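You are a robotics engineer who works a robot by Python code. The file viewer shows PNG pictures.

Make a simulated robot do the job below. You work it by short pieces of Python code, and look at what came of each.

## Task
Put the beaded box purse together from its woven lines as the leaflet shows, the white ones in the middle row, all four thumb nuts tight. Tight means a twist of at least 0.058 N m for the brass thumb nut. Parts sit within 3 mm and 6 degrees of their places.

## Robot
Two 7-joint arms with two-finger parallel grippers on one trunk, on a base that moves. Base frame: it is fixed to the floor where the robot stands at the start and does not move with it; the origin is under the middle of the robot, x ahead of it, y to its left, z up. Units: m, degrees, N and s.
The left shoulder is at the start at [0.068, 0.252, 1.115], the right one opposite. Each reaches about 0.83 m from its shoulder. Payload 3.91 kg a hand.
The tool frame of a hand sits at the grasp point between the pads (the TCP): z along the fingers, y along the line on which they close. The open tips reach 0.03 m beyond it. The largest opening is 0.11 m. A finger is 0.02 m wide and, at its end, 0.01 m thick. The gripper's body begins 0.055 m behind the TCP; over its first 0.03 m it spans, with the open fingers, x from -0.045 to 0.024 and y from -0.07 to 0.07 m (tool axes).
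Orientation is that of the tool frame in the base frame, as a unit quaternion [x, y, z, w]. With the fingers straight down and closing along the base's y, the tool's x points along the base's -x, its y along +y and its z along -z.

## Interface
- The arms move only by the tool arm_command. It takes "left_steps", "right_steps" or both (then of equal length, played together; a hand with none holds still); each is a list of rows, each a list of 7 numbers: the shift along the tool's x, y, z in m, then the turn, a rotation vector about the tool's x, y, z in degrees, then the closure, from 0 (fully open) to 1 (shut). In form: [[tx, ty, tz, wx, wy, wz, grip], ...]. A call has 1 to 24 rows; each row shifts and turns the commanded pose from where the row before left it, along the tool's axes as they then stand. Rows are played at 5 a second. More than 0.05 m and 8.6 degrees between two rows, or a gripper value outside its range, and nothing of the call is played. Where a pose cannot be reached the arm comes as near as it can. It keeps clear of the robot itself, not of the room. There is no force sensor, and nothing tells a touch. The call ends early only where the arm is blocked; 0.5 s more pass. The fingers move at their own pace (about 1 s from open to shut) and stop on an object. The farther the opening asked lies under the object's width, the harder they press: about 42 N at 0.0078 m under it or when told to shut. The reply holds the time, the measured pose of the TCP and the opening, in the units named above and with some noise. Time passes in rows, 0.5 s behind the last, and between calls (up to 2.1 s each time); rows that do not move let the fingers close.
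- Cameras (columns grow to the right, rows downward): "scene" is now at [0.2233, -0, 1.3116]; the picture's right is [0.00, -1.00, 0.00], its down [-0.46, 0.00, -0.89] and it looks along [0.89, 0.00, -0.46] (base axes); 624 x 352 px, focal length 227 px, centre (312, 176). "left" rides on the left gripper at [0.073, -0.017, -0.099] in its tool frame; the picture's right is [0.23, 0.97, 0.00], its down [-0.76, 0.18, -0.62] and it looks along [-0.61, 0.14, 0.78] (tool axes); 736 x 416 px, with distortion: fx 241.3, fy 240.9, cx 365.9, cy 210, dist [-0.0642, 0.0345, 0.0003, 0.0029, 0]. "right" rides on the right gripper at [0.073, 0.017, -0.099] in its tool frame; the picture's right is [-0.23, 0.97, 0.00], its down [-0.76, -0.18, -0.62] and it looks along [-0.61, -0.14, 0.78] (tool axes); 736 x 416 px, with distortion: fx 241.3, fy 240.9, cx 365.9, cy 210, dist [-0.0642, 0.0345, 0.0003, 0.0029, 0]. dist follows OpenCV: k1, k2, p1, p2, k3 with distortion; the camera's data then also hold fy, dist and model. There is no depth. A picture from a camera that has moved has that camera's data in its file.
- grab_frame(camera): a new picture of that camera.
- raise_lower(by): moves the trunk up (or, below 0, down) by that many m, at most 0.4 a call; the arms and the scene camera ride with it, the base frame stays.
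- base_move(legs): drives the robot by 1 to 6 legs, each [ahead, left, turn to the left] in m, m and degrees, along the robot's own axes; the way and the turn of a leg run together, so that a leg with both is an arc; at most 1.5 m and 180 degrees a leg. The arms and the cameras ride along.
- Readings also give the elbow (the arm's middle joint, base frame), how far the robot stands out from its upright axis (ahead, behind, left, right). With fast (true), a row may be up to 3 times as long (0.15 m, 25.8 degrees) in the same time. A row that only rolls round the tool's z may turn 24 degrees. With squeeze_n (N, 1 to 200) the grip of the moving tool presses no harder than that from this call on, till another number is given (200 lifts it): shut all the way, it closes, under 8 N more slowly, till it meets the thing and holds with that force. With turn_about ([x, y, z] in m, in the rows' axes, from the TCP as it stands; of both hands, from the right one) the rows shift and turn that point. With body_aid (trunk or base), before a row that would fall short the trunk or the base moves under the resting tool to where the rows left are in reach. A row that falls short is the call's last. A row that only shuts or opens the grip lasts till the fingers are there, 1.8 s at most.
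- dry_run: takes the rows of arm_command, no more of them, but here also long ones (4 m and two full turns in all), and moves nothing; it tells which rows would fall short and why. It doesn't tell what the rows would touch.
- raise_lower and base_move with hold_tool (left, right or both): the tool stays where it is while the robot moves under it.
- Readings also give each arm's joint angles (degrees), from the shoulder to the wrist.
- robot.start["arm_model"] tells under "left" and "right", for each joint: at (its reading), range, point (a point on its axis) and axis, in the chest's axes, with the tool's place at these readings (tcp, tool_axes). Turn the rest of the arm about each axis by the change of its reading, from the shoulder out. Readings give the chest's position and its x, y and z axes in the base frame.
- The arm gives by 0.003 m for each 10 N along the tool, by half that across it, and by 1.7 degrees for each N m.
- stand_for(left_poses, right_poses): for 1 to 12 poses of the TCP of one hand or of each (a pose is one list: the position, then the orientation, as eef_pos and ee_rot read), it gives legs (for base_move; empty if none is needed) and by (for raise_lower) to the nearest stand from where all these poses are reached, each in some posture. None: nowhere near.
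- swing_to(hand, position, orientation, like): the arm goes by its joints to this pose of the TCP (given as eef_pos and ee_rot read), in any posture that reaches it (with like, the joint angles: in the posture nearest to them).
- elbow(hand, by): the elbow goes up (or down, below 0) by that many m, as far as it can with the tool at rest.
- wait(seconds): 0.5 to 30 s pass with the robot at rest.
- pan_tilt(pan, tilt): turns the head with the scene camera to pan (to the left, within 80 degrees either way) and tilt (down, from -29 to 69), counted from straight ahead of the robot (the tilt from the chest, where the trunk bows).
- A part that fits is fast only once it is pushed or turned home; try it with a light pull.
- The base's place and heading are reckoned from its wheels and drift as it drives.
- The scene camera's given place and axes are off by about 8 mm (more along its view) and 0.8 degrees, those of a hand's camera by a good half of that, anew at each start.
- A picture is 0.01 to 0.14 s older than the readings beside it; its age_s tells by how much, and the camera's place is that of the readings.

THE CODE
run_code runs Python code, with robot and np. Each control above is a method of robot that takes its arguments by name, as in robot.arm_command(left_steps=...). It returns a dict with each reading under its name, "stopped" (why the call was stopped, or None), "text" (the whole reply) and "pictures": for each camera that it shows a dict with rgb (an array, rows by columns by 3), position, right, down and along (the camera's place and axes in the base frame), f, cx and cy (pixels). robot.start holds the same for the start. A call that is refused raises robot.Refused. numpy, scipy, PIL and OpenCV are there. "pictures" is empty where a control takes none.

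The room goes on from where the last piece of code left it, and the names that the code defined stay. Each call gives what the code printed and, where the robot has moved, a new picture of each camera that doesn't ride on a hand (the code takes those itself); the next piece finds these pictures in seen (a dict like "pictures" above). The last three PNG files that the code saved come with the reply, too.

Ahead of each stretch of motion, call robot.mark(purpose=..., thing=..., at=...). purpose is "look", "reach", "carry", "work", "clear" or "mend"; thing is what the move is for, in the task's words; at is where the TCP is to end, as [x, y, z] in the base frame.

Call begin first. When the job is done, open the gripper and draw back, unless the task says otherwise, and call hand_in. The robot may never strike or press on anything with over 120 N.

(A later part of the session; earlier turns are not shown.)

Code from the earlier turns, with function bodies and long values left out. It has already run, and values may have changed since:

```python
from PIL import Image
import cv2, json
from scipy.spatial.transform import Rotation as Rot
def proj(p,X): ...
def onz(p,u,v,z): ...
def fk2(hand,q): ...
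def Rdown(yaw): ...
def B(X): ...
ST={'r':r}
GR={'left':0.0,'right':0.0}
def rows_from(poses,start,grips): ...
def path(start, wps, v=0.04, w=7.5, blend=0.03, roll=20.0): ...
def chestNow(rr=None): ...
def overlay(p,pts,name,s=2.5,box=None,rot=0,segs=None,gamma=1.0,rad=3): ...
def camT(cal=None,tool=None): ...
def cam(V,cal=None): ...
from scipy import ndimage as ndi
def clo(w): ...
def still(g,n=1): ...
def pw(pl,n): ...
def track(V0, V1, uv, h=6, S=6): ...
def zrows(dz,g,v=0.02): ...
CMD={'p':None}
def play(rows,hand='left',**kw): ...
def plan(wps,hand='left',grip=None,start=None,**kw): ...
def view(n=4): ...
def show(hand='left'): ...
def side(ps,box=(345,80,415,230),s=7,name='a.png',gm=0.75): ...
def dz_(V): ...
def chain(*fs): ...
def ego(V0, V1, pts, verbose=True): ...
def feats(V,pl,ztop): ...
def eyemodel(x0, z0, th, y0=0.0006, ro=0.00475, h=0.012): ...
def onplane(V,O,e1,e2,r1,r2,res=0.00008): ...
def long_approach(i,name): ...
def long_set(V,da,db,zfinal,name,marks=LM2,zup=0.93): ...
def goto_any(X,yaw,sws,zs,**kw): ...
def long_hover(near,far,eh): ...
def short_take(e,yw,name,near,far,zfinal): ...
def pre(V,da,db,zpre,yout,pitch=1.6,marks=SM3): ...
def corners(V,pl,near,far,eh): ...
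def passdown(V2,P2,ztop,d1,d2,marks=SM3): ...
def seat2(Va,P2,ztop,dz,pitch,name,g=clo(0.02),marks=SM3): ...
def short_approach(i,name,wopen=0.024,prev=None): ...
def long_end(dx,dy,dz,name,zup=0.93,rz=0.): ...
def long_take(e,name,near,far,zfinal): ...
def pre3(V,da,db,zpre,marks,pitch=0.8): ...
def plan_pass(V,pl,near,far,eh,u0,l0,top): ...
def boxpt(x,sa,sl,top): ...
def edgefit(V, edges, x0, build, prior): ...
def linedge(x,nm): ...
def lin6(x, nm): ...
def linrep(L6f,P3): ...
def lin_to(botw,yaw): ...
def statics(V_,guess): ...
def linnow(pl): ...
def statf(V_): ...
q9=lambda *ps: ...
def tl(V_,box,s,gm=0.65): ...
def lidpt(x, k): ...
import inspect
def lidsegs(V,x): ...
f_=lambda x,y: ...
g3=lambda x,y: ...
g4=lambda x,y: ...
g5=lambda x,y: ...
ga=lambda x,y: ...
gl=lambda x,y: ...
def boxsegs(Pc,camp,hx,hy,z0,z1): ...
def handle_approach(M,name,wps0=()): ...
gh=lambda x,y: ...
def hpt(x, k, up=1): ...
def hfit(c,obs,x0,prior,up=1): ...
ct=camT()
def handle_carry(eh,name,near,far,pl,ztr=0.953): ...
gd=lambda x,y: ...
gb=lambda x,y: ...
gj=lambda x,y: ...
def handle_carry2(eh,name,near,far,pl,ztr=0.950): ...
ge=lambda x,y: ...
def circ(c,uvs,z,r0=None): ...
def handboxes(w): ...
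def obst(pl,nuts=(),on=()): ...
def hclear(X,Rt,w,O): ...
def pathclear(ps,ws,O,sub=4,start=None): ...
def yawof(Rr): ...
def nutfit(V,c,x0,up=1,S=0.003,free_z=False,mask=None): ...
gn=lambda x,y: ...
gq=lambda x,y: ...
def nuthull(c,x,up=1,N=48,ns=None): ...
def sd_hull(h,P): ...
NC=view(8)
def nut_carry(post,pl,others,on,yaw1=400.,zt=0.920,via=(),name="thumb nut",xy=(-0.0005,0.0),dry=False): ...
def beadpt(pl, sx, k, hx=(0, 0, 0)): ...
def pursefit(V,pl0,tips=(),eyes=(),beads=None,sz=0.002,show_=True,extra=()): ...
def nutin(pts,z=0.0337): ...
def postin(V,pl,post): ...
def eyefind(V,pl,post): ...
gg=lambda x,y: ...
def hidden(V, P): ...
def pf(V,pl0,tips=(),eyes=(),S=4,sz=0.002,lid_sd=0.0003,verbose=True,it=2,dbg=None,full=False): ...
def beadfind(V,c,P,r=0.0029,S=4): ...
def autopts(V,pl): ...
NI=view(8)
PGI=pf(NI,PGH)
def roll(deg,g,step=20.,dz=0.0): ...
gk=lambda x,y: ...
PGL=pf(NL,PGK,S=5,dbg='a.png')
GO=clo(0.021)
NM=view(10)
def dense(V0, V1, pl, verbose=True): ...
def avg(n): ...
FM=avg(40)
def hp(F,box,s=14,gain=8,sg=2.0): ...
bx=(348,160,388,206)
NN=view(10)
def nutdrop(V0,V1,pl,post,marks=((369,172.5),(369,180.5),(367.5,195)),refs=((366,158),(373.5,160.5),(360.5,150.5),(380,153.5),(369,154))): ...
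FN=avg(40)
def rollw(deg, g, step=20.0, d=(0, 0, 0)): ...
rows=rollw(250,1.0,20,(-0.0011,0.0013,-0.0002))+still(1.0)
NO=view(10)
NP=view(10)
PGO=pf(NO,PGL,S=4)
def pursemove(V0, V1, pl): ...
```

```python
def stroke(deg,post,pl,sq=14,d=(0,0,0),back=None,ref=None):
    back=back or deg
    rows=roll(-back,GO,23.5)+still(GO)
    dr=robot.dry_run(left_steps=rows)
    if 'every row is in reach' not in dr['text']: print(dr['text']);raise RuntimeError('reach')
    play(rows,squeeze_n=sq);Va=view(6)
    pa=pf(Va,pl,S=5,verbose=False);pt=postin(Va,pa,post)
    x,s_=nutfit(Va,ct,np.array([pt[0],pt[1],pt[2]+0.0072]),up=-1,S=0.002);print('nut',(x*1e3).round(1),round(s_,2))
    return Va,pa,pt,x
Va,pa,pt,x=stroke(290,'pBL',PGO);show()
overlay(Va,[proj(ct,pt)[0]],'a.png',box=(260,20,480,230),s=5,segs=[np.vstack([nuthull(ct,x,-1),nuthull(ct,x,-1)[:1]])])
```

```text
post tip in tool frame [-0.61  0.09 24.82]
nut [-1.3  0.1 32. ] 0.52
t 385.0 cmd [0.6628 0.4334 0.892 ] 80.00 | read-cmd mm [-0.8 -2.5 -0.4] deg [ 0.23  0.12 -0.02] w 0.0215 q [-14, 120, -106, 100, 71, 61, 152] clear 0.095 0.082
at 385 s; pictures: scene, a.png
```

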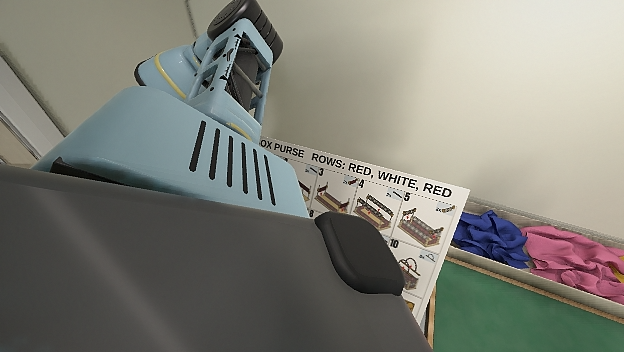

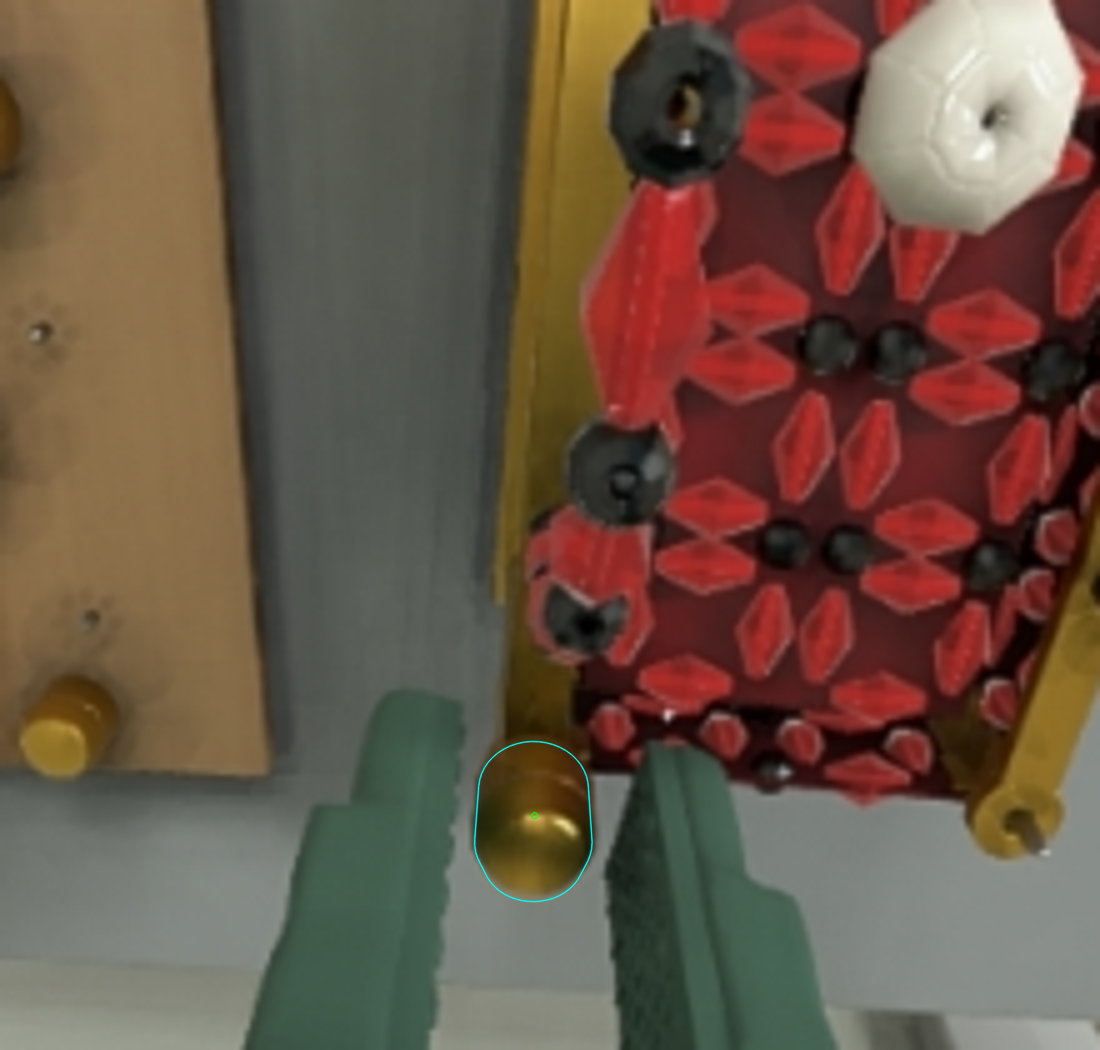

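```python
def turn(deg,d,sq=14):
    play([[0,0,0,0,0,0,1.0]],squeeze_n=sq);w0=ST['r']['left_width']
    rows=rollw(deg,1.0,21,d)+still(1.0)
    dr=robot.dry_run(left_steps=rows)
    if 'every row is in reach' not in dr['text']: print(dr['text']);raise RuntimeError('reach')
    play(rows,squeeze_n=sq);print('width before',w0);show();Vb=view(10)
    play([[0,0,0,0,0,0,GO]],squeeze_n=sq);show();Vc=view(10);Vc['F']=avg(30)
    return Vb,Vc
NQ,NR=turn(290,(-0.0003,-0.0012,-0.002))
PGQ=pf(NQ,PGO,S=5);postin(NQ,PGQ,'pBL')
dense(NQ,NR,PGQ)
nutdrop(NP,NR,PGO,'pBL',marks=((367.5,173),(371,184),(367,195.5)),refs=((368,157.5),(377.5,162.5),(381.5,158.5),(379.5,145),(373.5,167.5)))
for Vx in (NP,NR):
    c=cam(Vx);print(onz(c,*track(NM,Vx,(317,37.2),h=5,S=8)[0],0.7885).round(4),onz(c,*track(NM,Vx,(383.3,10.5),h=5,S=8)[0],0.7885).round(4),onz(c,*track(NM,Vx,(297,92),h=5,S=8)[0],0.785).round(4),'| plate',onz(c,*track(NM,Vx,(358.5,129),h=5,S=8)[0],0.7832).round(4),onz(c,*track(NM,Vx,(559,79),h=5,S=12)[0],0.7832).round(4))
Image.fromarray(np.hstack([hp(NP['F'],bx),hp(NR['F'],bx)])).save('a.png')
side([NP,NR],box=(335,140,405,210),s=10,name='b.png',gm=0.7)
```

```text
width before 0.014
t 389.3 cmd [0.6625 0.4322 0.89  ] 150.00 | read-cmd mm [-0.4 -1.4  1.4] deg [ 0.35  0.11 -0.64] w 0.0139 q [41, 134, -118, 100, 15, 34, -101] clear 0.096 0.076
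t 389.8 cmd [0.6625 0.4322 0.89  ] 150.00 | read-cmd mm [-2.7 -2.5  1.7] deg [-0.12 -0.23 -0.39] w 0.0204 q [41, 134, -118, 100, 15, 34, -102] clear 0.095 0.075
noise 4.81
purse [ 0.6273  0.3579  0.7816 -0.9417] sd [0.44 0.31 0.2  0.17] n 19 med res 0.92 out 9 extras [ 0.4  0.   0.7  0.3  0.1  0.6  0.1 -0.3 -0.4]
post tip in tool frame [-1.73  0.88 24.93]
all hand moved mm [-0.4  -0.7  -0.19] deg [-0.381 -0.129  0.208] sd yaw 0.013 n 166 med px 0.08
purse hand moved mm [-0.38 -0.7  -0.19] deg [-0.385 -0.121  0.203] sd yaw 0.018 n 148 med px 0.08
nut (du px, drop mm, score) [(0.3, 0.43, 0.93), (-0.09, 0.32, 0.99), (0.58, 0.53, 0.99)]
near purse (du px, drop mm, score) [(0.43, -0.37, 0.84), (0.05, -0.38, 0.98), (-0.07, -0.08, 0.97), (0.57, 0.0, 0.91), (-0.08, -0.31, 0.98)]
[0.7425 0.4429 0.7885] [0.7429 0.3954 0.7885] [0.7142 0.4733 0.785 ] | plate [0.6695 0.4378 0.7832] [0.6644 0.2756 0.7832]
[0.7425 0.4436 0.7885] [0.743  0.3959 0.7885] [0.7142 0.4737 0.785 ] | plate [0.669  0.4379 0.7832] [0.6648 0.2763 0.7832]
at 390 s; pictures: scene, a.png, b.png
```

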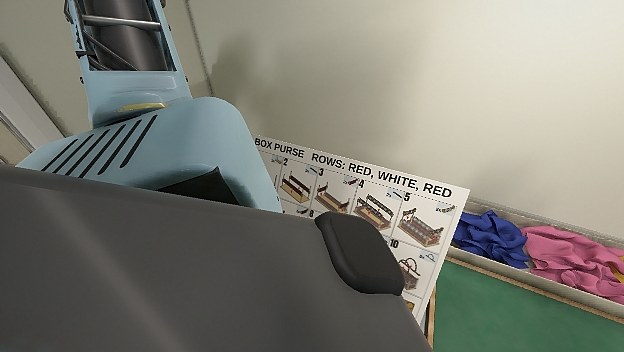

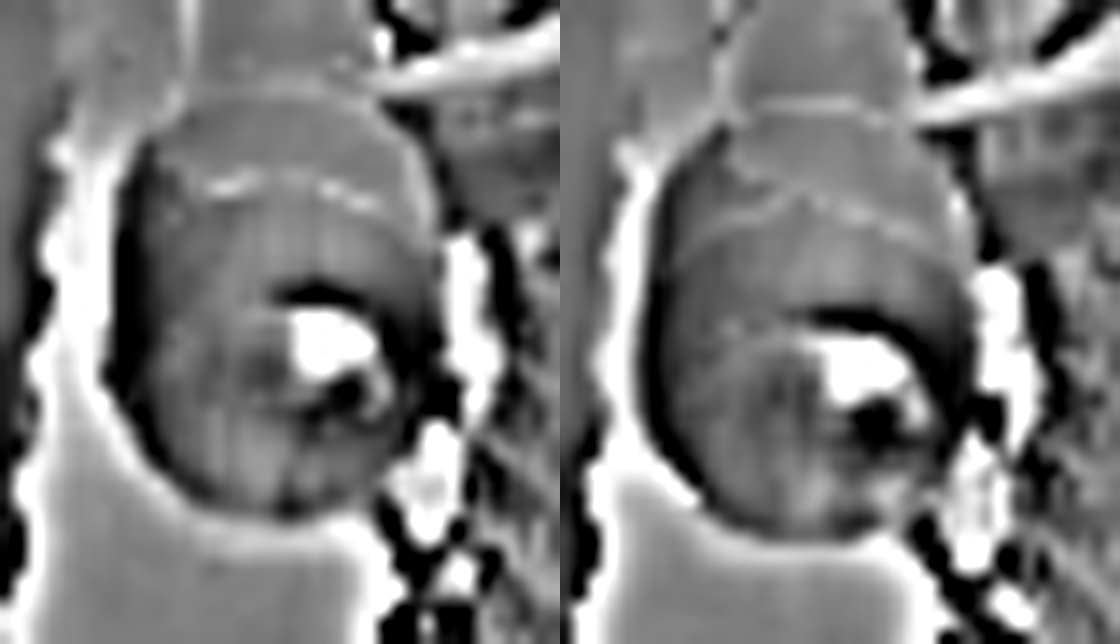

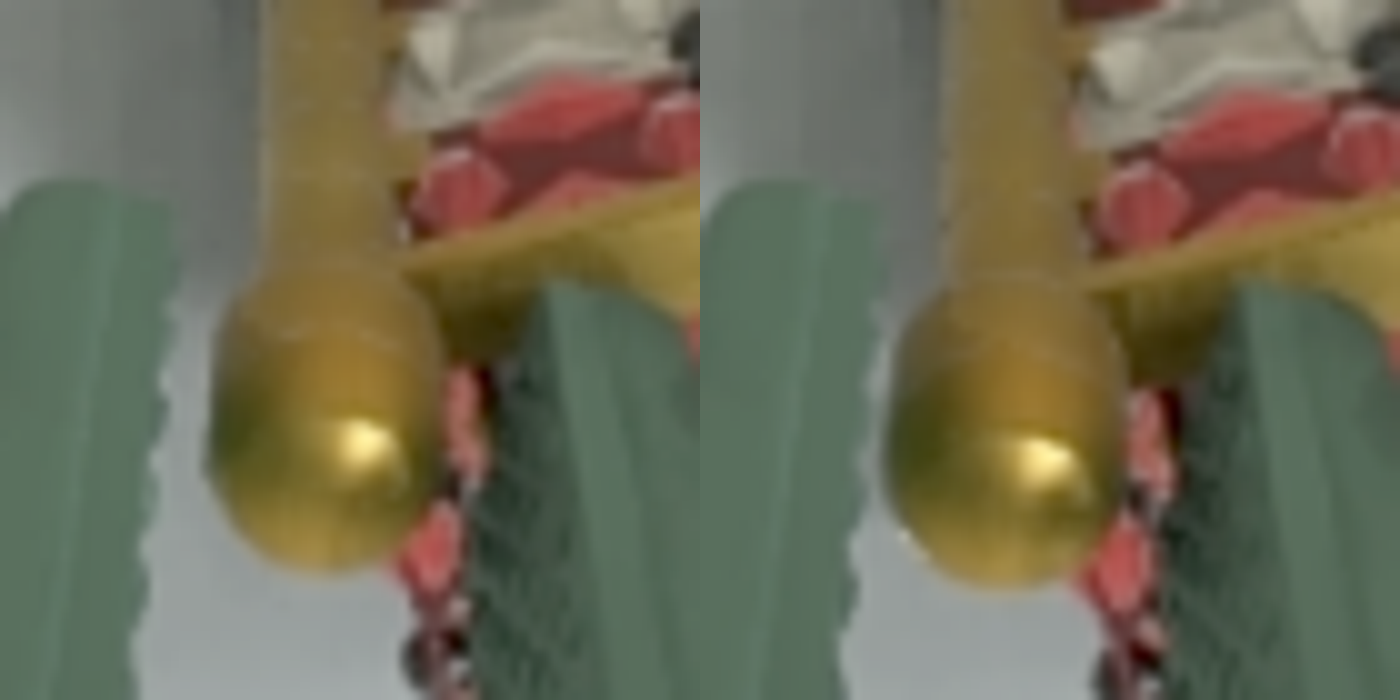

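```python
def jac(q):
    c_,C=chestNow();X,Rt,_,_=fk2('left',q);J=np.zeros((6,7))
    for i in range(7):
        q2=np.array(q,float);q2[i]+=0.01;X2,R2,_,_=fk2('left',q2)
        J[:3,i]=C@(X2-X)/0.01*1e3;J[3:,i]=C@Rot.from_matrix(R2@Rt.T).as_rotvec(degrees=True)/0.01
    return J
qn=np.array(ST['r']['left_joint angles']);J=jac(qn);print(qn);print(J.round(2))
def twist(dx,J,comp=(0.15,0.15,0.25,0.25,1,1,1)):
    W=np.diag(comp);Sg=np.diag([0.1,0.1,0.1,0.03,0.03,0.012])**2
    dq=W@J.T@np.linalg.solve(J@W@J.T+Sg,dx);return dq
for dx in ([1.3,-0.92,-0.9,-0.51,0.112,0.115],[-0.19,0.21,0.99,0.081,-0.079,0.012],[-0.4,-0.7,-0.19,-0.381,-0.129,0.208]):
    for comp in ((0.15,0.15,0.25,0.25,1,1,1),(0.03,0.03,0.05,0.05,1,1,1)):
        print(twist(np.array(dx),J,comp).round(3))
```

```text
[  41.   134.4 -118.5  100.4   15.4   34.2 -101.5]
[[ 2.41  1.51  6.83 -4.34  1.76 -1.07  0.  ]
 [-3.02  3.23 -4.61 -6.1  -0.6  -3.14  0.  ]
 [-2.75  7.29 -0.86 -3.35  0.01 -0.    0.  ]
 [-0.78  0.61 -0.47 -0.84 -0.18 -0.95 -0.  ]
 [-0.62 -0.76 -0.56  0.52 -0.53  0.32 -0.  ]
 [-0.    0.21 -0.68  0.15  0.83 -0.    1.  ]]
[ 0.071 -0.271  0.065 -0.396  0.018  0.62   0.261]
[ 0.088 -0.257  0.067 -0.385 -0.015  0.603  0.286]
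[-0.037  0.161 -0.008  0.088  0.035 -0.031 -0.07 ]
[-0.051  0.153 -0.01   0.084  0.063 -0.024 -0.091]
[ 0.169  0.009 -0.184 -0.016  0.388  0.298 -0.237]
[ 0.064 -0.03  -0.182 -0.014  0.576  0.319 -0.383]
at 390 s; pictures: none, as the robot has not moved
```

```python
r=robot.grab_frame(camera='left');print({k:v for k,v in r.items() if k not in('pictures',)})
A=[];Pp=[]
for i in range(12):
    p_=robot.grab_frame(camera='left')['pictures']['left'];A.append(np.r_[p_['position'],p_['right'],p_['down']])
A=np.array(A);print(A[:4]);print(A.std(0))
```

```text
{'stopped': None, 'text': 'taken', 'taken': ''}
[[ 0.8381  0.0293  0.9922 -0.6974 -0.7167 -0.0014 -0.5631  0.5469  0.6196]
 [ 0.8381  0.0293  0.9922 -0.6974 -0.7167 -0.0014 -0.5631  0.5469  0.6196]
 [ 0.8381  0.0293  0.9922 -0.6974 -0.7167 -0.0014 -0.5631  0.5469  0.6196]
 [ 0.8381  0.0293  0.9922 -0.6974 -0.7167 -0.0014 -0.5631  0.5469  0.6196]]
[0. 0. 0. 0. 0. 0. 0. 0. 0.]
at 390 s; pictures: none, as the robot has not moved
```

```python
def rewind(deg,d=(0,0,0.002),sq=14):
    rows=rollw(-deg,GO,23.5,d)+still(GO)
    dr=robot.dry_run(left_steps=rows)
    if 'every row is in reach' not in dr['text']: print(dr['text']);raise RuntimeError('reach')
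    play(rows,squeeze_n=sq);V=view(10);V['q']=np.array(ST['r']['left_joint angles']);return V
def turn(deg,d,sq=14):
    play([[0,0,0,0,0,0,1.0]],squeeze_n=sq);w0=ST['r']['left_width'];qa=np.array(ST['r']['left_joint angles'])
    rows=rollw(deg,1.0,21,d)+still(1.0)
    dr=robot.dry_run(left_steps=rows)
    if 'every row is in reach' not in dr['text']: print(dr['text']);raise RuntimeError('reach')
    play(rows,squeeze_n=sq);print('width before',w0,'q',qa);show();Vb=view(10);Vb['q']=np.array(ST['r']['left_joint angles'])
    play([[0,0,0,0,0,0,GO]],squeeze_n=sq);show();Vc=view(10);Vc['F']=avg(30);Vc['q']=np.array(ST['r']['left_joint angles'])
    print('joints on letting go',(Vc['q']-Vb['q']).round(1))
    return Vb,Vc
NS0=rewind(290,(0.0003,0.0005,0.0025));show();print(NS0['q'])
ps0=pf(NS0,pa,S=5);pt=postin(NS0,ps0,'pBL')
nutdrop(Va,NS0,pa,'pBL',marks=((367.5,175.5),(369,184),(366,197)),refs=((381.5,165),(404,167),(396,155),(377,144),(393,163)))
side([Va,NS0],box=(335,140,405,210),s=10,name='b.png',gm=0.7)
```

```text
t 393.0 cmd [0.6628 0.4327 0.8925] 80.00 | read-cmd mm [-2.7 -2.2  1.2] deg [-0.02  0.16 -0.18] w 0.0208 q [-14, 120, -106, 100, 71, 62, 152] clear 0.095 0.082
[ -14.4  119.8 -106.4  100.4   71.    61.6  152.2]
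purse [ 0.6292  0.36    0.7817 -1.544 ] sd [0.33 0.23 0.35 0.26] n 15 med res 0.69 out 2 extras [-0.   0.1  0.2  0.8 -0.4  0.8  1.3  0.8  0. ]
post tip in tool frame [-1.4  -0.17 27.33]
nut (du px, drop mm, score) [(-0.05, 0.58, 0.87), (0.34, 0.72, 0.96), (0.11, 0.72, 0.99)]
near purse (du px, drop mm, score) [(-0.07, 0.29, 0.98), (-0.05, 0.2, 0.94), (-0.09, 0.01, 0.97), (-0.69, 0.83, 0.98), (0.12, 0.11, 0.98)]
at 393 s; pictures: scene, b.png
```

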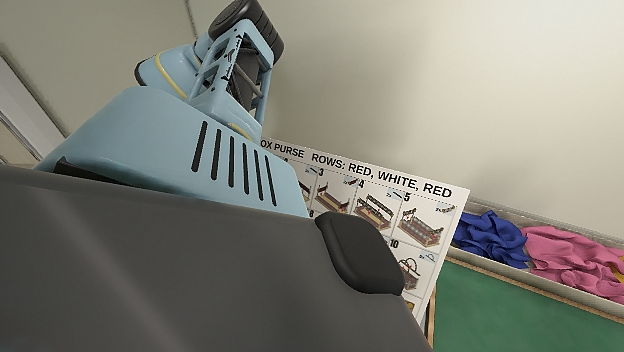

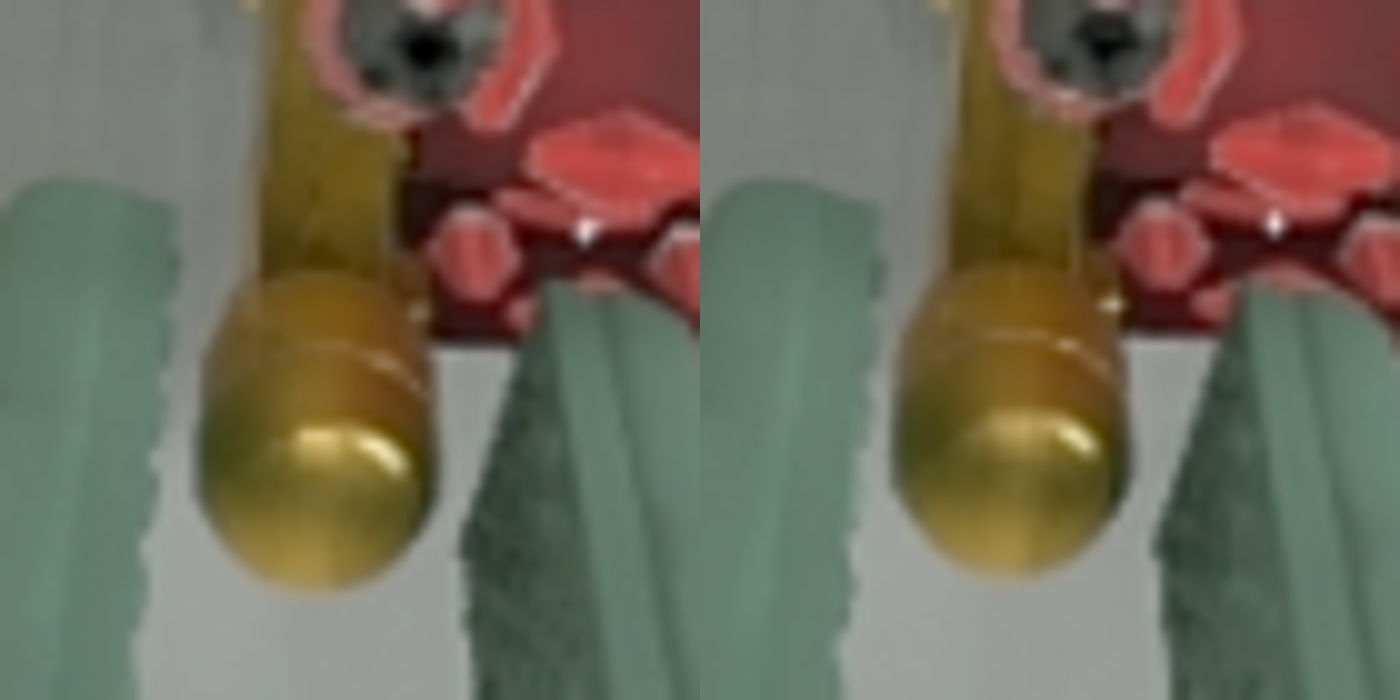

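```python
def rollw(deg,g,step=20.,d=(0,0,0),e=(0,0)):
    # roll about an axis through the tool point e, with a small shift d (table frame) spread over it
    n=max(1,int(np.ceil(abs(deg)/step+(0.8 if abs(deg)>2*step else 0))));w=np.ones(n)
    if n>=3: w[0]=0.6;w[-1]=0.6
    w/=w.sum();Rt=CMD['p'][1];rows=[];e=np.array([e[0],e[1],0.])
    for x in w:
        dR=Rot.from_rotvec([0,0,deg*x],degrees=True).as_matrix()
        rows.append([float(v) for v in Rt.T@np.array(d)*x+e-dR@e]+[0,0,float(deg*x),g]);Rt=Rt@dR
    return rows
def turn(deg,d,sq=14,e=(0,0)):
    play([[0,0,0,0,0,0,1.0]],squeeze_n=sq);w0=ST['r']['left_width'];qa=np.array(ST['r']['left_joint angles'])
    rows=rollw(deg,1.0,21,d,e)+still(1.0)
    dr=robot.dry_run(left_steps=rows)
    if 'every row is in reach' not in dr['text']: print(dr['text']);raise RuntimeError('reach')
    play(rows,squeeze_n=sq);print('width before',w0,'q',qa);show();Vb=view(10);Vb['q']=np.array(ST['r']['left_joint angles'])
    play([[0,0,0,0,0,0,GO]],squeeze_n=sq);show();Vc=view(10);Vc['F']=avg(30);Vc['q']=np.array(ST['r']['left_joint angles'])
    print('joints on letting go',(Vc['q']-Vb['q']).round(1))
    return Vb,Vc
NT,NV=turn(290,(-0.0003,-0.001,-0.0015),e=(-0.0009,0))
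PGT=pf(NT,PGQ,S=5);postin(NT,PGT,'pBL')
dense(NT,NV,PGT)
nutdrop(NR,NV,PGQ,'pBL',marks=((365.5,174.5),(370,185.5),(365,197)),refs=((366,159),(375.5,164),(379.5,160),(377.5,146.5),(371.5,169)))
Image.fromarray(np.hstack([hp(NR['F'],bx),hp(NV['F'],bx)])).save('a.png')
side([NR,NV],box=(335,140,405,210),s=10,name='b.png',gm=0.7)
```

```text
width before 0.0145 q [ -14.3  119.8 -106.4  100.4   71.1   61.6  152.3]
t 397.4 cmd [0.6634 0.4322 0.891 ] 150.00 | read-cmd mm [-0.7 -0.7  2.8] deg [ 0.12  0.23 -0.33] w 0.0139 q [39, 134, -118, 100, 18, 35, -103] clear 0.094 0.075
t 398.0 cmd [0.6634 0.4322 0.891 ] 150.00 | read-cmd mm [-1.7 -2.1  1.6] deg [ 0.24  0.34 -0.39] w 0.0209 q [39, 134, -118, 100, 18, 35, -103] clear 0.096 0.076
noise 4.49
joints on letting go [ 0.   0.   0.2  0.1  0.  -0.2  0.1]
purse [ 0.6277  0.3583  0.7813 -1.2616] sd [0.46 0.31 0.21 0.17] n 18 med res 0.91 out 8 extras [ 0.5 -0.   0.7  0.3  0.2  0.6  0.4 -0.3 -0.3]
post tip in tool frame [-1.94  0.68 26.18]
all hand moved mm [ 0.54 -1.41 -0.4 ] deg [-0.022  0.043 -0.084] sd yaw 0.011 n 170 med px 0.08
purse hand moved mm [ 0.49 -1.41 -0.35] deg [-0.011  0.015 -0.071] sd yaw 0.016 n 152 med px 0.07
nut (du px, drop mm, score) [(0.95, -0.74, 0.97), (0.13, -0.03, 0.96), (0.94, -0.26, 0.99)]
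near purse (du px, drop mm, score) [(0.31, 1.09, 0.83), (-0.09, 0.15, 0.97), (0.2, -0.1, 0.96), (0.55, 0.55, 0.97), (-0.0, 0.02, 0.97)]
at 398 s; pictures: scene, a.png, b.png
```

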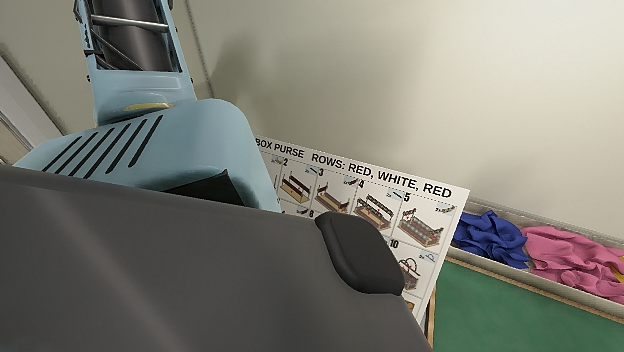

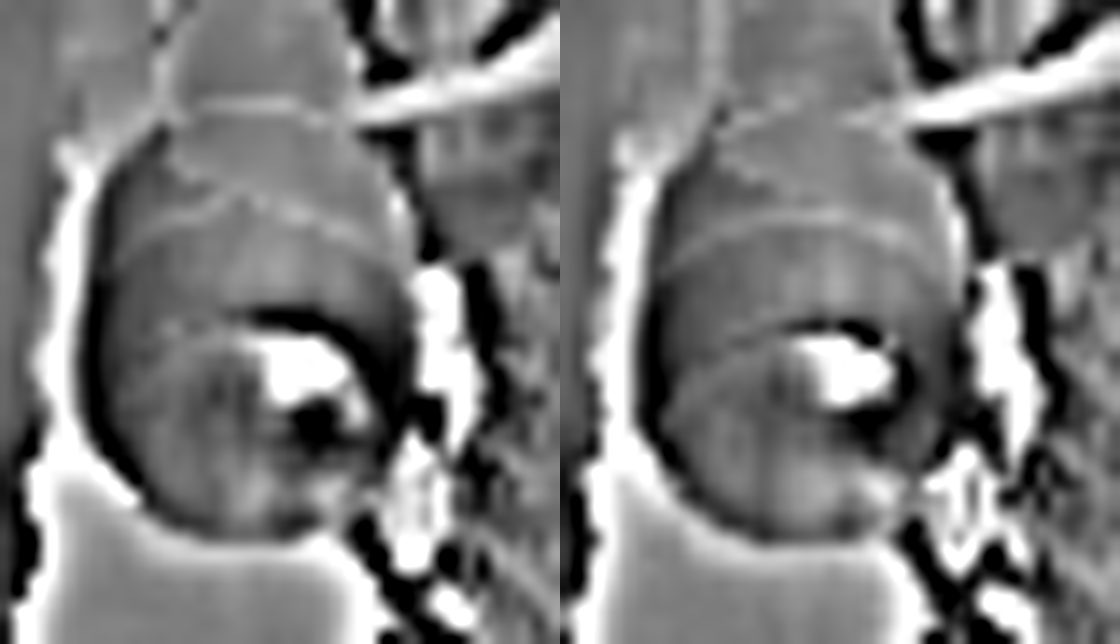

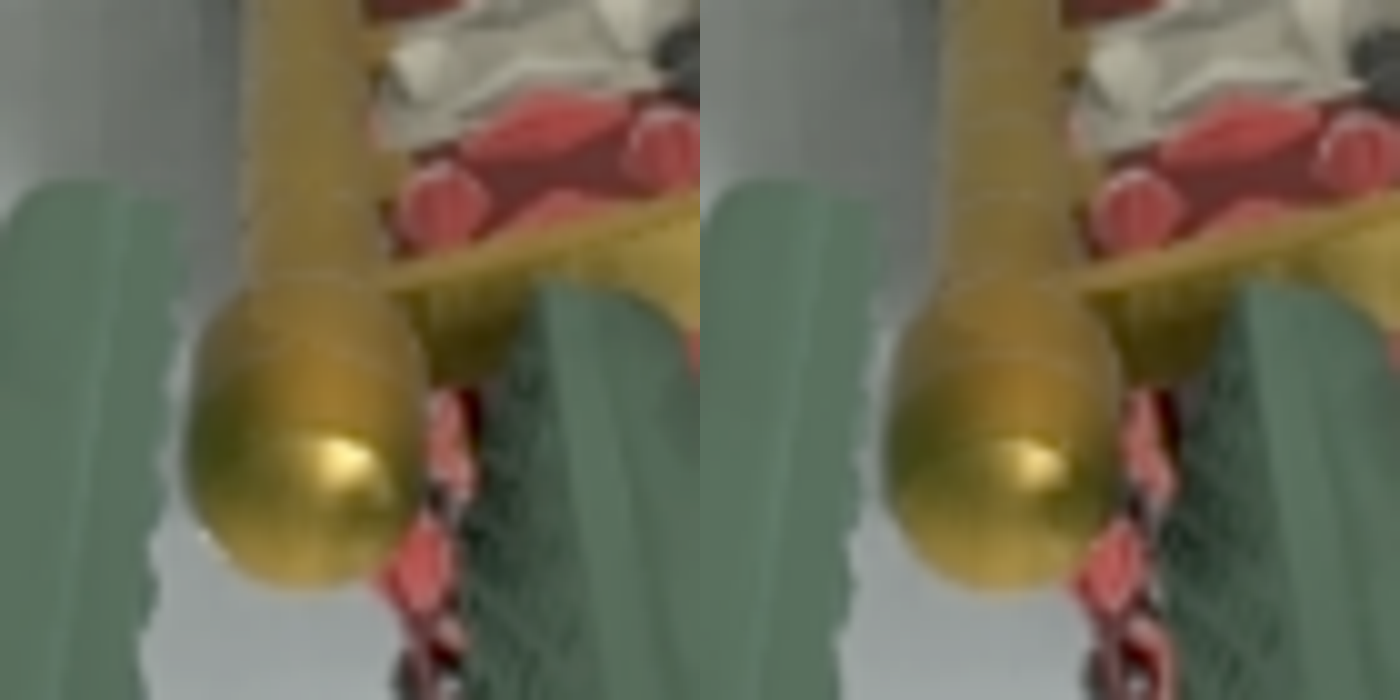

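```python
NW=rewind(70,(0.0,0.001,0.002));show()
pw_=pf(NW,PGT,S=5);pt=postin(NW,pw_,'pBL')
x,s_=nutfit(NW,ct,np.array([pt[0],pt[1],0.0345]),up=-1,S=0.002);print('nut',(x*1e3).round(1),round(s_,2))
play([[0,0,0,0,0,0,1.0]],squeeze_n=14);show();NX=view(10)
play(zrows(0.0045,1.0,0.0025),squeeze_n=14);show();NY_=view(10)
V_=dict(NY_);V_['tool']=NX['tool'];dense(NX,V_,pw_)
side([NW,NX,NY_],box=(340,140,400,210),s=8,name='b.png',gm=0.7)
```

```text
t 399.3 cmd [0.6634 0.4332 0.893 ] 220.00 | read-cmd mm [-1.7 -2.4  1.4] deg [0.03 0.16 0.1 ] w 0.0209 q [23, 128, -117, 100, 42, 42, -51] clear 0.093 0.049
purse [ 0.6256  0.3559  0.781  -3.6445] sd [1.33 1.35 1.76 1.7 ] n 3 med res 1.28 out 0 extras [ 0.2 -0.2  0.3  0.2  0.   0.3  1.4  0.7 -0. ]
post tip in tool frame [-3.72  2.66 28.5 ]
nut [-0.5  4.5 34.5] 0.27
t 400.3 cmd [0.6634 0.4332 0.893 ] 220.00 | read-cmd mm [-1.5 -2.1  1.6] deg [ 0.03  0.16 -0.03] w 0.0142 q [23, 128, -117, 100, 42, 42, -51] clear 0.093 0.049
t 401.0 cmd [0.6634 0.4332 0.8885] 220.00 | read-cmd mm [-1.4 -2.2  6.1] deg [ 0.19  0.13 -0.03] w 0.0142 q [23, 128, -117, 100, 42, 42, -51] clear 0.093 0.049
all hand moved mm [ 0.05 -0.03 -0.04] deg [ 0.074 -0.047 -0.001] sd yaw 0.009 n 88 med px 0.10
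purse hand moved mm [0.83 0.78 1.5 ] deg [0.008 0.076 0.432] sd yaw 0.670 n 3 med px 0.01
at 401 s; pictures: scene, b.png
```

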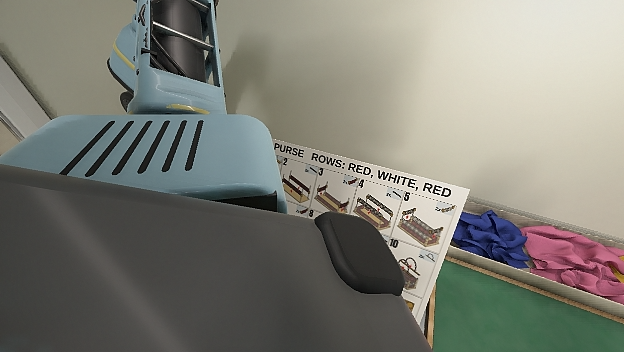

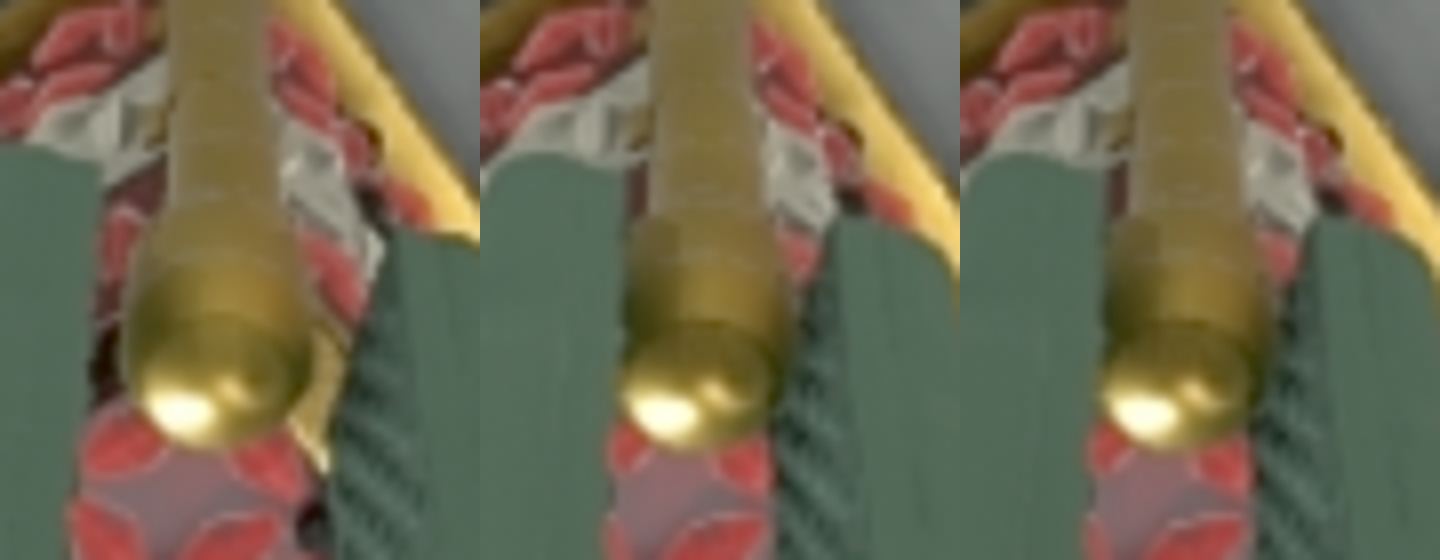

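```python
play([[0,0,-0.0025,0,0,0,1.0]]+rollw(70,1.0,15,(0,0,0))+still(1.0),squeeze_n=14);show();NZ=view(10);qz=np.array(ST['r']['left_joint angles'])
play([[0,0,0,0,0,0,GO]],squeeze_n=14);show();NZ2=view(10);NZ2['F']=avg(30)
print((np.array(ST['r']['left_joint angles'])-qz).round(1))
PZ=pf(NZ,PGT,S=5);postin(NZ,PZ,'pBL')
dense(NZ,NZ2,PZ)
nutdrop(NV,NZ2,PGT,'pBL',marks=((365.5,174.5),(370,185.5),(365,197)),refs=((366,159),(375.5,164),(379.5,160),(377.5,146.5),(371.5,169)))
Image.fromarray(np.hstack([hp(NV['F'],bx),hp(NZ2['F'],bx)])).save('a.png')
side([NX,NZ,NV,NZ2],box=(340,140,400,210),s=6.5,name='b.png',gm=0.7)
```

```text
t 402.8 cmd [0.6634 0.4332 0.891 ] 150.00 | read-cmd mm [-1.6 -2.6  2. ] deg [ 0.34 -0.24 -0.23] w 0.0138 q [39, 134, -118, 101, 18, 34, -104] clear 0.094 0.074
t 403.3 cmd [0.6634 0.4332 0.891 ] 150.00 | read-cmd mm [-2.4 -4.2  1.8] deg [ 0.24  0.22 -0.39] w 0.0209 q [39, 134, -118, 101, 18, 35, -103] clear 0.095 0.075
noise 5.87
[-0.5 -0.2  0.3  0.  -0.2  0.4  0.3]
purse [ 0.6286  0.359   0.7818 -2.0415] sd [0.47 0.33 0.21 0.17] n 19 med res 0.80 out 7 extras [ 0.6  0.2  0.8  0.2  0.   0.2 -0.2 -0.6 -0.2]
post tip in tool frame [ 0.07  0.41 25.72]
all hand moved mm [ 0.05 -2.   -0.5 ] deg [-0.297  0.462 -0.243] sd yaw 0.013 n 162 med px 0.08
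purse hand moved mm [ 0.03 -2.   -0.48] deg [-0.29   0.458 -0.231] sd yaw 0.016 n 143 med px 0.06
nut (du px, drop mm, score) [(-0.92, 0.57, 0.96), (0.96, -0.13, 0.94), (-0.21, 0.02, 0.99)]
near purse (du px, drop mm, score) [(-0.37, 0.27, 0.85), (-0.17, 0.23, 0.98), (-0.08, 0.01, 0.97), (0.0, -0.67, 0.97), (-0.25, 0.11, 0.96)]
at 403 s; pictures: scene, a.png, b.png
```

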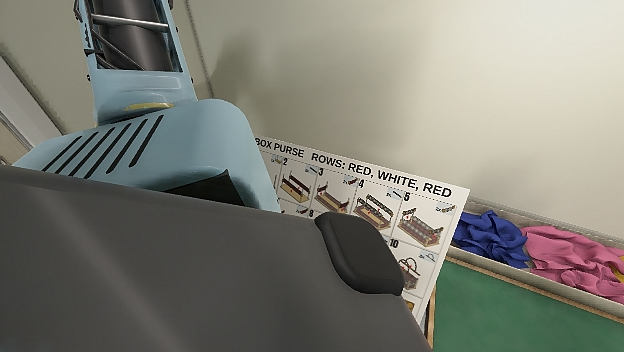

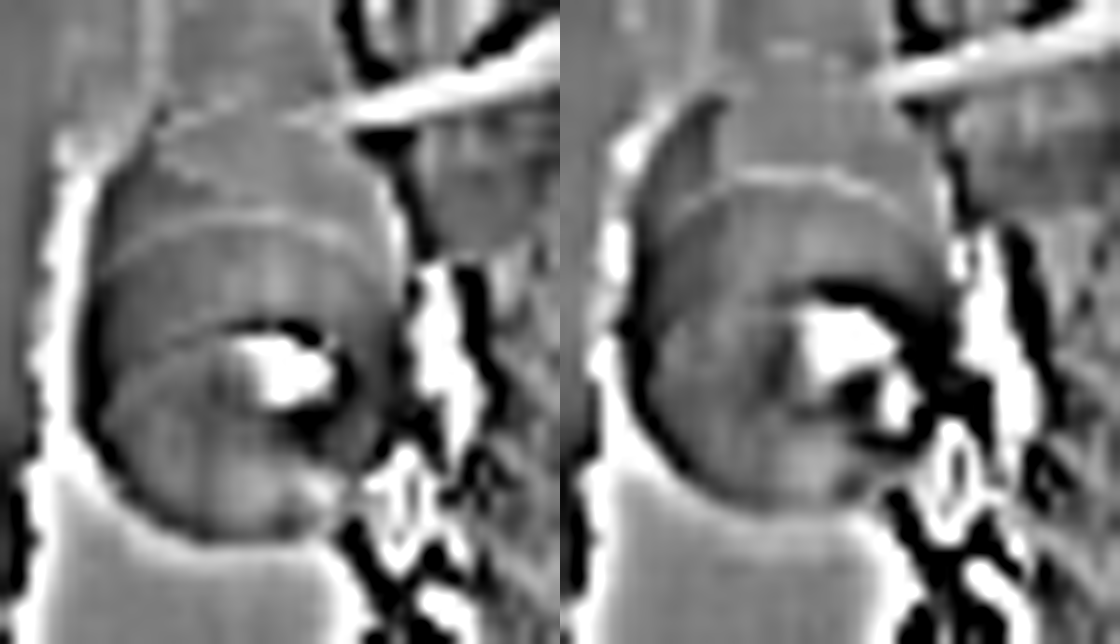

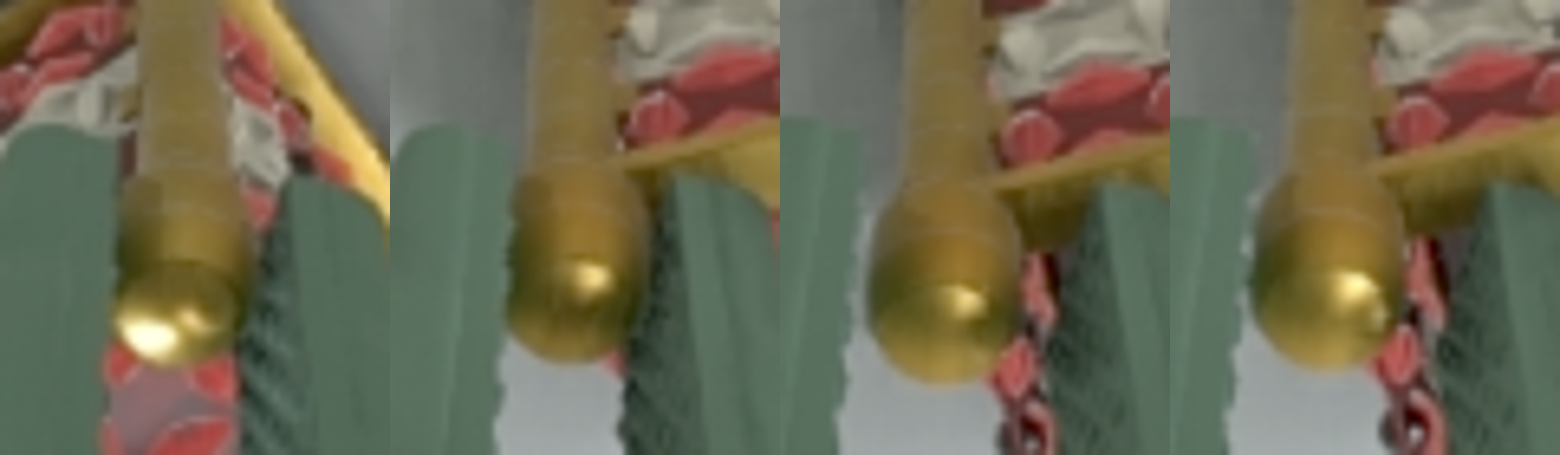

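```python
def faredge(V,u0,v0):
    # sub-pixel row of the nut's far edge (brass above, something else below) near (u0,v0)
    F=V.get('F',V['rgb'].astype(np.float32));g=F[...,2]-0.6*F[...,0];best=None
    vs=np.arange(v0-4,v0+4,0.05);out=[]
    for u in np.arange(u0-5,u0+5.1,1.0):
        p_=ndi.map_coordinates(g,[vs,u+0*vs],order=1);lo,hi=p_[:20].mean(),p_[-20:].mean();k=np.argmax(p_>(lo+hi)/2);out.append((u,vs[k]))
    out=np.array(out);a=np.polyfit(out[:,0],out[:,1],2);u=-a[1]/2/a[0];return u,np.polyval(a,u)
def dense2(V0,V1,pl):
    V_=dict(V1);V_['tool']=V0['tool'];x=dense(V0,V_,pl,verbose=False,only=True);X1,R1=V0['tool']
    return camT(None,(X1+x[:3]*1e-3,Rot.from_rotvec(x[3:],degrees=True).as_matrix()@R1)),x
src=inspect.getsource(dense).replace('def dense(V0,V1,pl,verbose=True):','def dense(V0,V1,pl,verbose=True,only=False):').replace('maxLevel=1','maxLevel=2').replace('return out[0]','return out[1] if only else out[0]').replace('x[3:5]/0.3','x[3:5]/1.0')
exec(src)
P=pw(PGT,'pBL');c0=cam(NV);e0=faredge(NV,365,198.5);Q=onz(c0,*e0,P[2]+0.008)
for nm,Vx in (('1',NM),('2',NP),('3',NR),('4',NV),('5',NZ2)):
    c1,x=dense2(NV,Vx,PGT);g_=proj(c1,Q)[0];e=faredge(Vx,g_[0],g_[1]);dv=(proj(c1,Q+[0,0,0.001])[0]-g_)[1]
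    print('after stroke',nm,'nut height mm %.2f'%((e[1]-g_[1])/dv),'du %.2f'%(e[0]-g_[0]),x.round(2))
```

```text
after stroke 1 nut height mm 0.92 du 0.29 [ 0.27  0.7  -0.71 -0.23 -0.17  0.82]
after stroke 2 nut height mm 0.50 du 0.38 [-0.83  1.78  0.81 -0.04 -0.17  0.06]
after stroke 3 nut height mm 0.03 du -0.08 [-0.89  0.46 -0.91 -0.09 -0.29 -0.25]
after stroke 4 nut height mm -0.02 du 0.19 [-0.  0. -0. -0.  0.  0.]
after stroke 5 nut height mm 0.08 du 0.61 [-1.82 -0.15  0.04  0.08 -0.06  0.34]
at 403 s; pictures: none, as the robot has not moved
```

```python
NU=np.array([(0.7474,0.3685),(0.7595,0.411),(0.7245,0.4328),(0.7470,0.4635)])
PF=np.array([0.6286,0.3590,0.7825,-1.9])
def nut_approach(i,others,on,name,via=(),ny=195.):
    n=NU[i];c=CMD['p'][0].copy();y0=yawof(CMD['p'][1]);O=obst(PF,others,on)
    wps=[(c+[0,0,0.026],Rdown(y0))]+[(np.array(v[:3]),Rdown(v[3])) for v in via]+[([n[0]-0.004,n[1]-0.002,0.895],Rdown(ny-2)),([n[0],n[1],0.856],Rdown(ny))]
    ps=path(CMD['p'],wps,v=0.026,w=8.2,blend=0.01);g1=clo(0.026)
    gs=[GR['left']]*2+[g1]*(len(ps)-2);cl=pathclear(ps,[0.021]*2+[0.026]*(len(ps)-2),O);print(cl)
    if min(cl[2:])[0]<6: raise RuntimeError('clear')
    rows=rows_from(ps,CMD['p'],gs)+still(g1,2)
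    d=robot.dry_run(left_steps=rows[:24])
    if 'every row is in reach' not in d['text']: print(d['text']);raise RuntimeError('reach')
    robot.mark(purpose="reach",thing=name,at=list(B([n[0],n[1],0.818])))
    play(rows,squeeze_n=200);show();V=view(8)
    x,s_=nutfit(V,cam(V),np.r_[n,0.7845]);print('nut',(x*1e3).round(1),round(s_,2))
    h=nuthull(cam(V),x);overlay(V,[],'a.png',box=(280,70,480,220),s=6,segs=[np.vstack([h,h[:1]])])
    return V,x
N2A,xn=nut_approach(3,[NU[0],NU[1]],['pBL'],"second thumb nut",via=[(0.70,0.445,0.922,172)])
```

```text
[(2, 'o3'), (3, 'o3'), (11, 'o3'), (15, 'o3'), (25, 'o3'), (37, 'o3'), (33, 'wall7'), (31, 'wall7'), (30, 'wall7')]
t 405.6 cmd [0.747  0.4635 0.856 ] 195.00 | read-cmd mm [-1.7 -2.6  1. ] deg [-0.11 -0.04 -0.17] w 0.0257 q [26, 118, -113, 79, 33, 46, -59] clear 0.063 0.044
nut [748.3 464.  784.5] 0.37
at 406 s; pictures: scene, a.png
```

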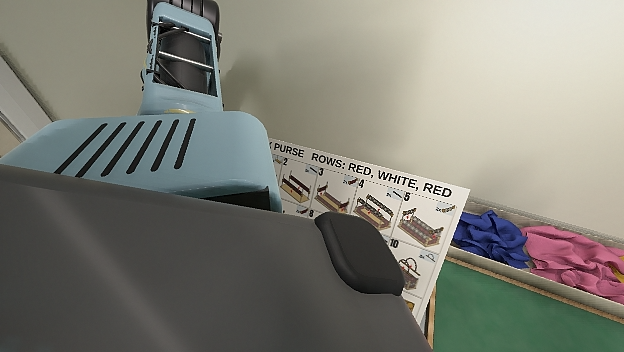

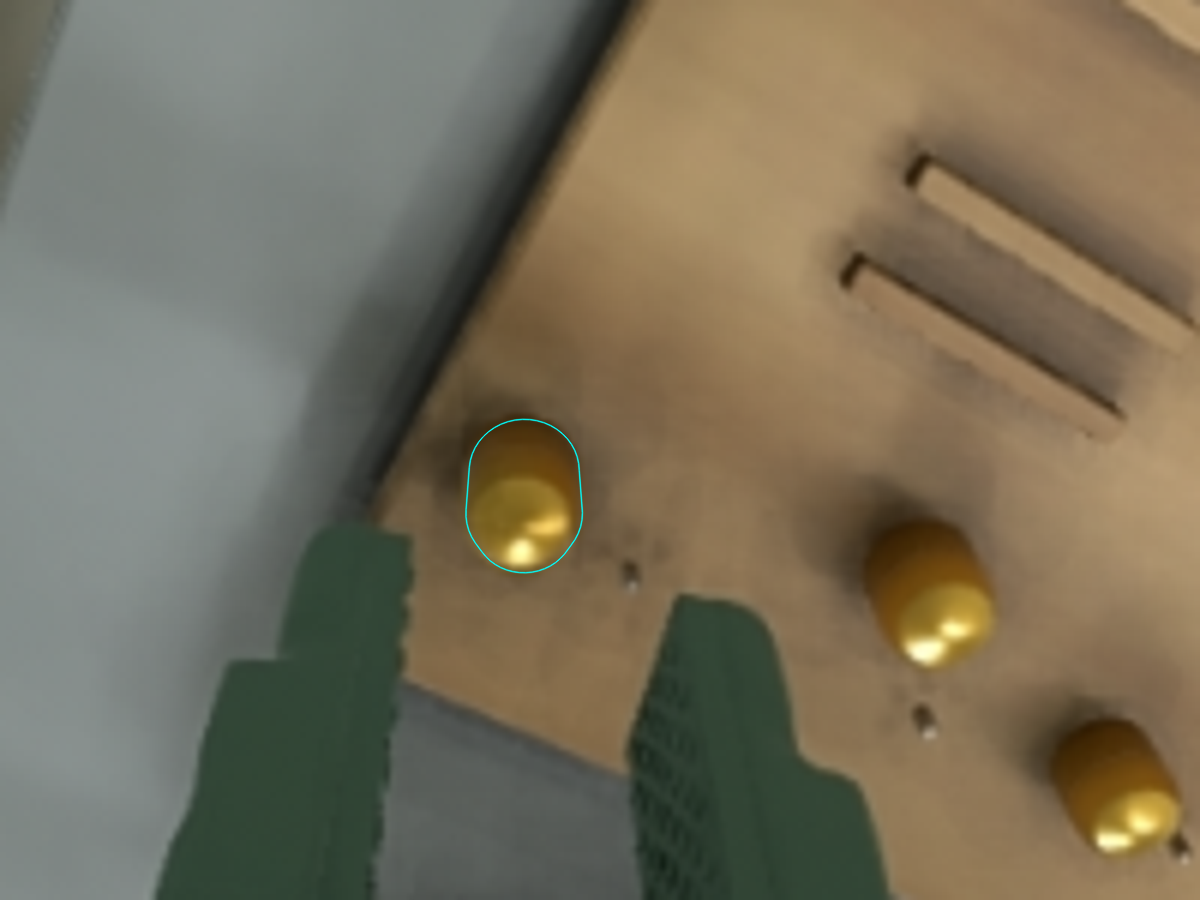

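```python
def nut_take(xn,ny):
    Xg=np.array([xn[0],xn[1],0.818])+Rdown(ny)@[0.0003,-0.0004,0]
    play(plan([(Xg,Rdown(ny))],v=0.016)+still(GR['left']));show();V=view(8)
    x,s_=nutfit(V,ct,np.array([0,0,0.0337]),up=-1);print('before closing',(x*1e3).round(2),round(s_,2))
    if abs(x[0]+0.0006)>0.0015 or abs(x[1])>0.0025:
        h=nuthull(ct,x,-1);overlay(V,[],'a.png',box=(310,130,430,230),s=10,segs=[np.vstack([h,h[:1]])],gamma=0.8);raise RuntimeError('centring')
    play([[0,0,0,0,0,0,1.0]],squeeze_n=14);show();V2=view(8)
    side([V,V2,NC],box=(335,145,405,215),s=7,name='a.png',gm=0.8)
    if not 0.0125<ST['r']['left_width']<0.0155: raise RuntimeError('width')
    return V2
N2C=nut_take(xn+[0.0002,0.0003,0],202.)
```

```text
t 406.7 cmd [0.7486 0.4648 0.818 ] 202.00 | read-cmd mm [-3.  -2.9  4.6] deg [-0.31 -0.14 -0.04] w 0.0262 q [26, 113, -113, 77, 36, 44, -54] clear 0.063 0.036
before closing [ 3.1   0.47 33.7 ] 0.32
Traceback (most recent call last):
  File "code298", line 11, in <module>
    N2C=nut_take(xn+[0.0002,0.0003,0],202.)
  File "code298", line 6, in nut_take
    h=nuthull(ct,x,-1);overlay(V,[],'a.png',box=(310,130,430,230),s=10,segs=[np.vstack([h,h[:1]])],gamma=0.8);raise RuntimeError('centring')
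                                                                                                              ^^^^^^^^^^^^^^^^^^^^^^^^^^^^^^
RuntimeError: centring
at 407 s; pictures: scene, a.png
```

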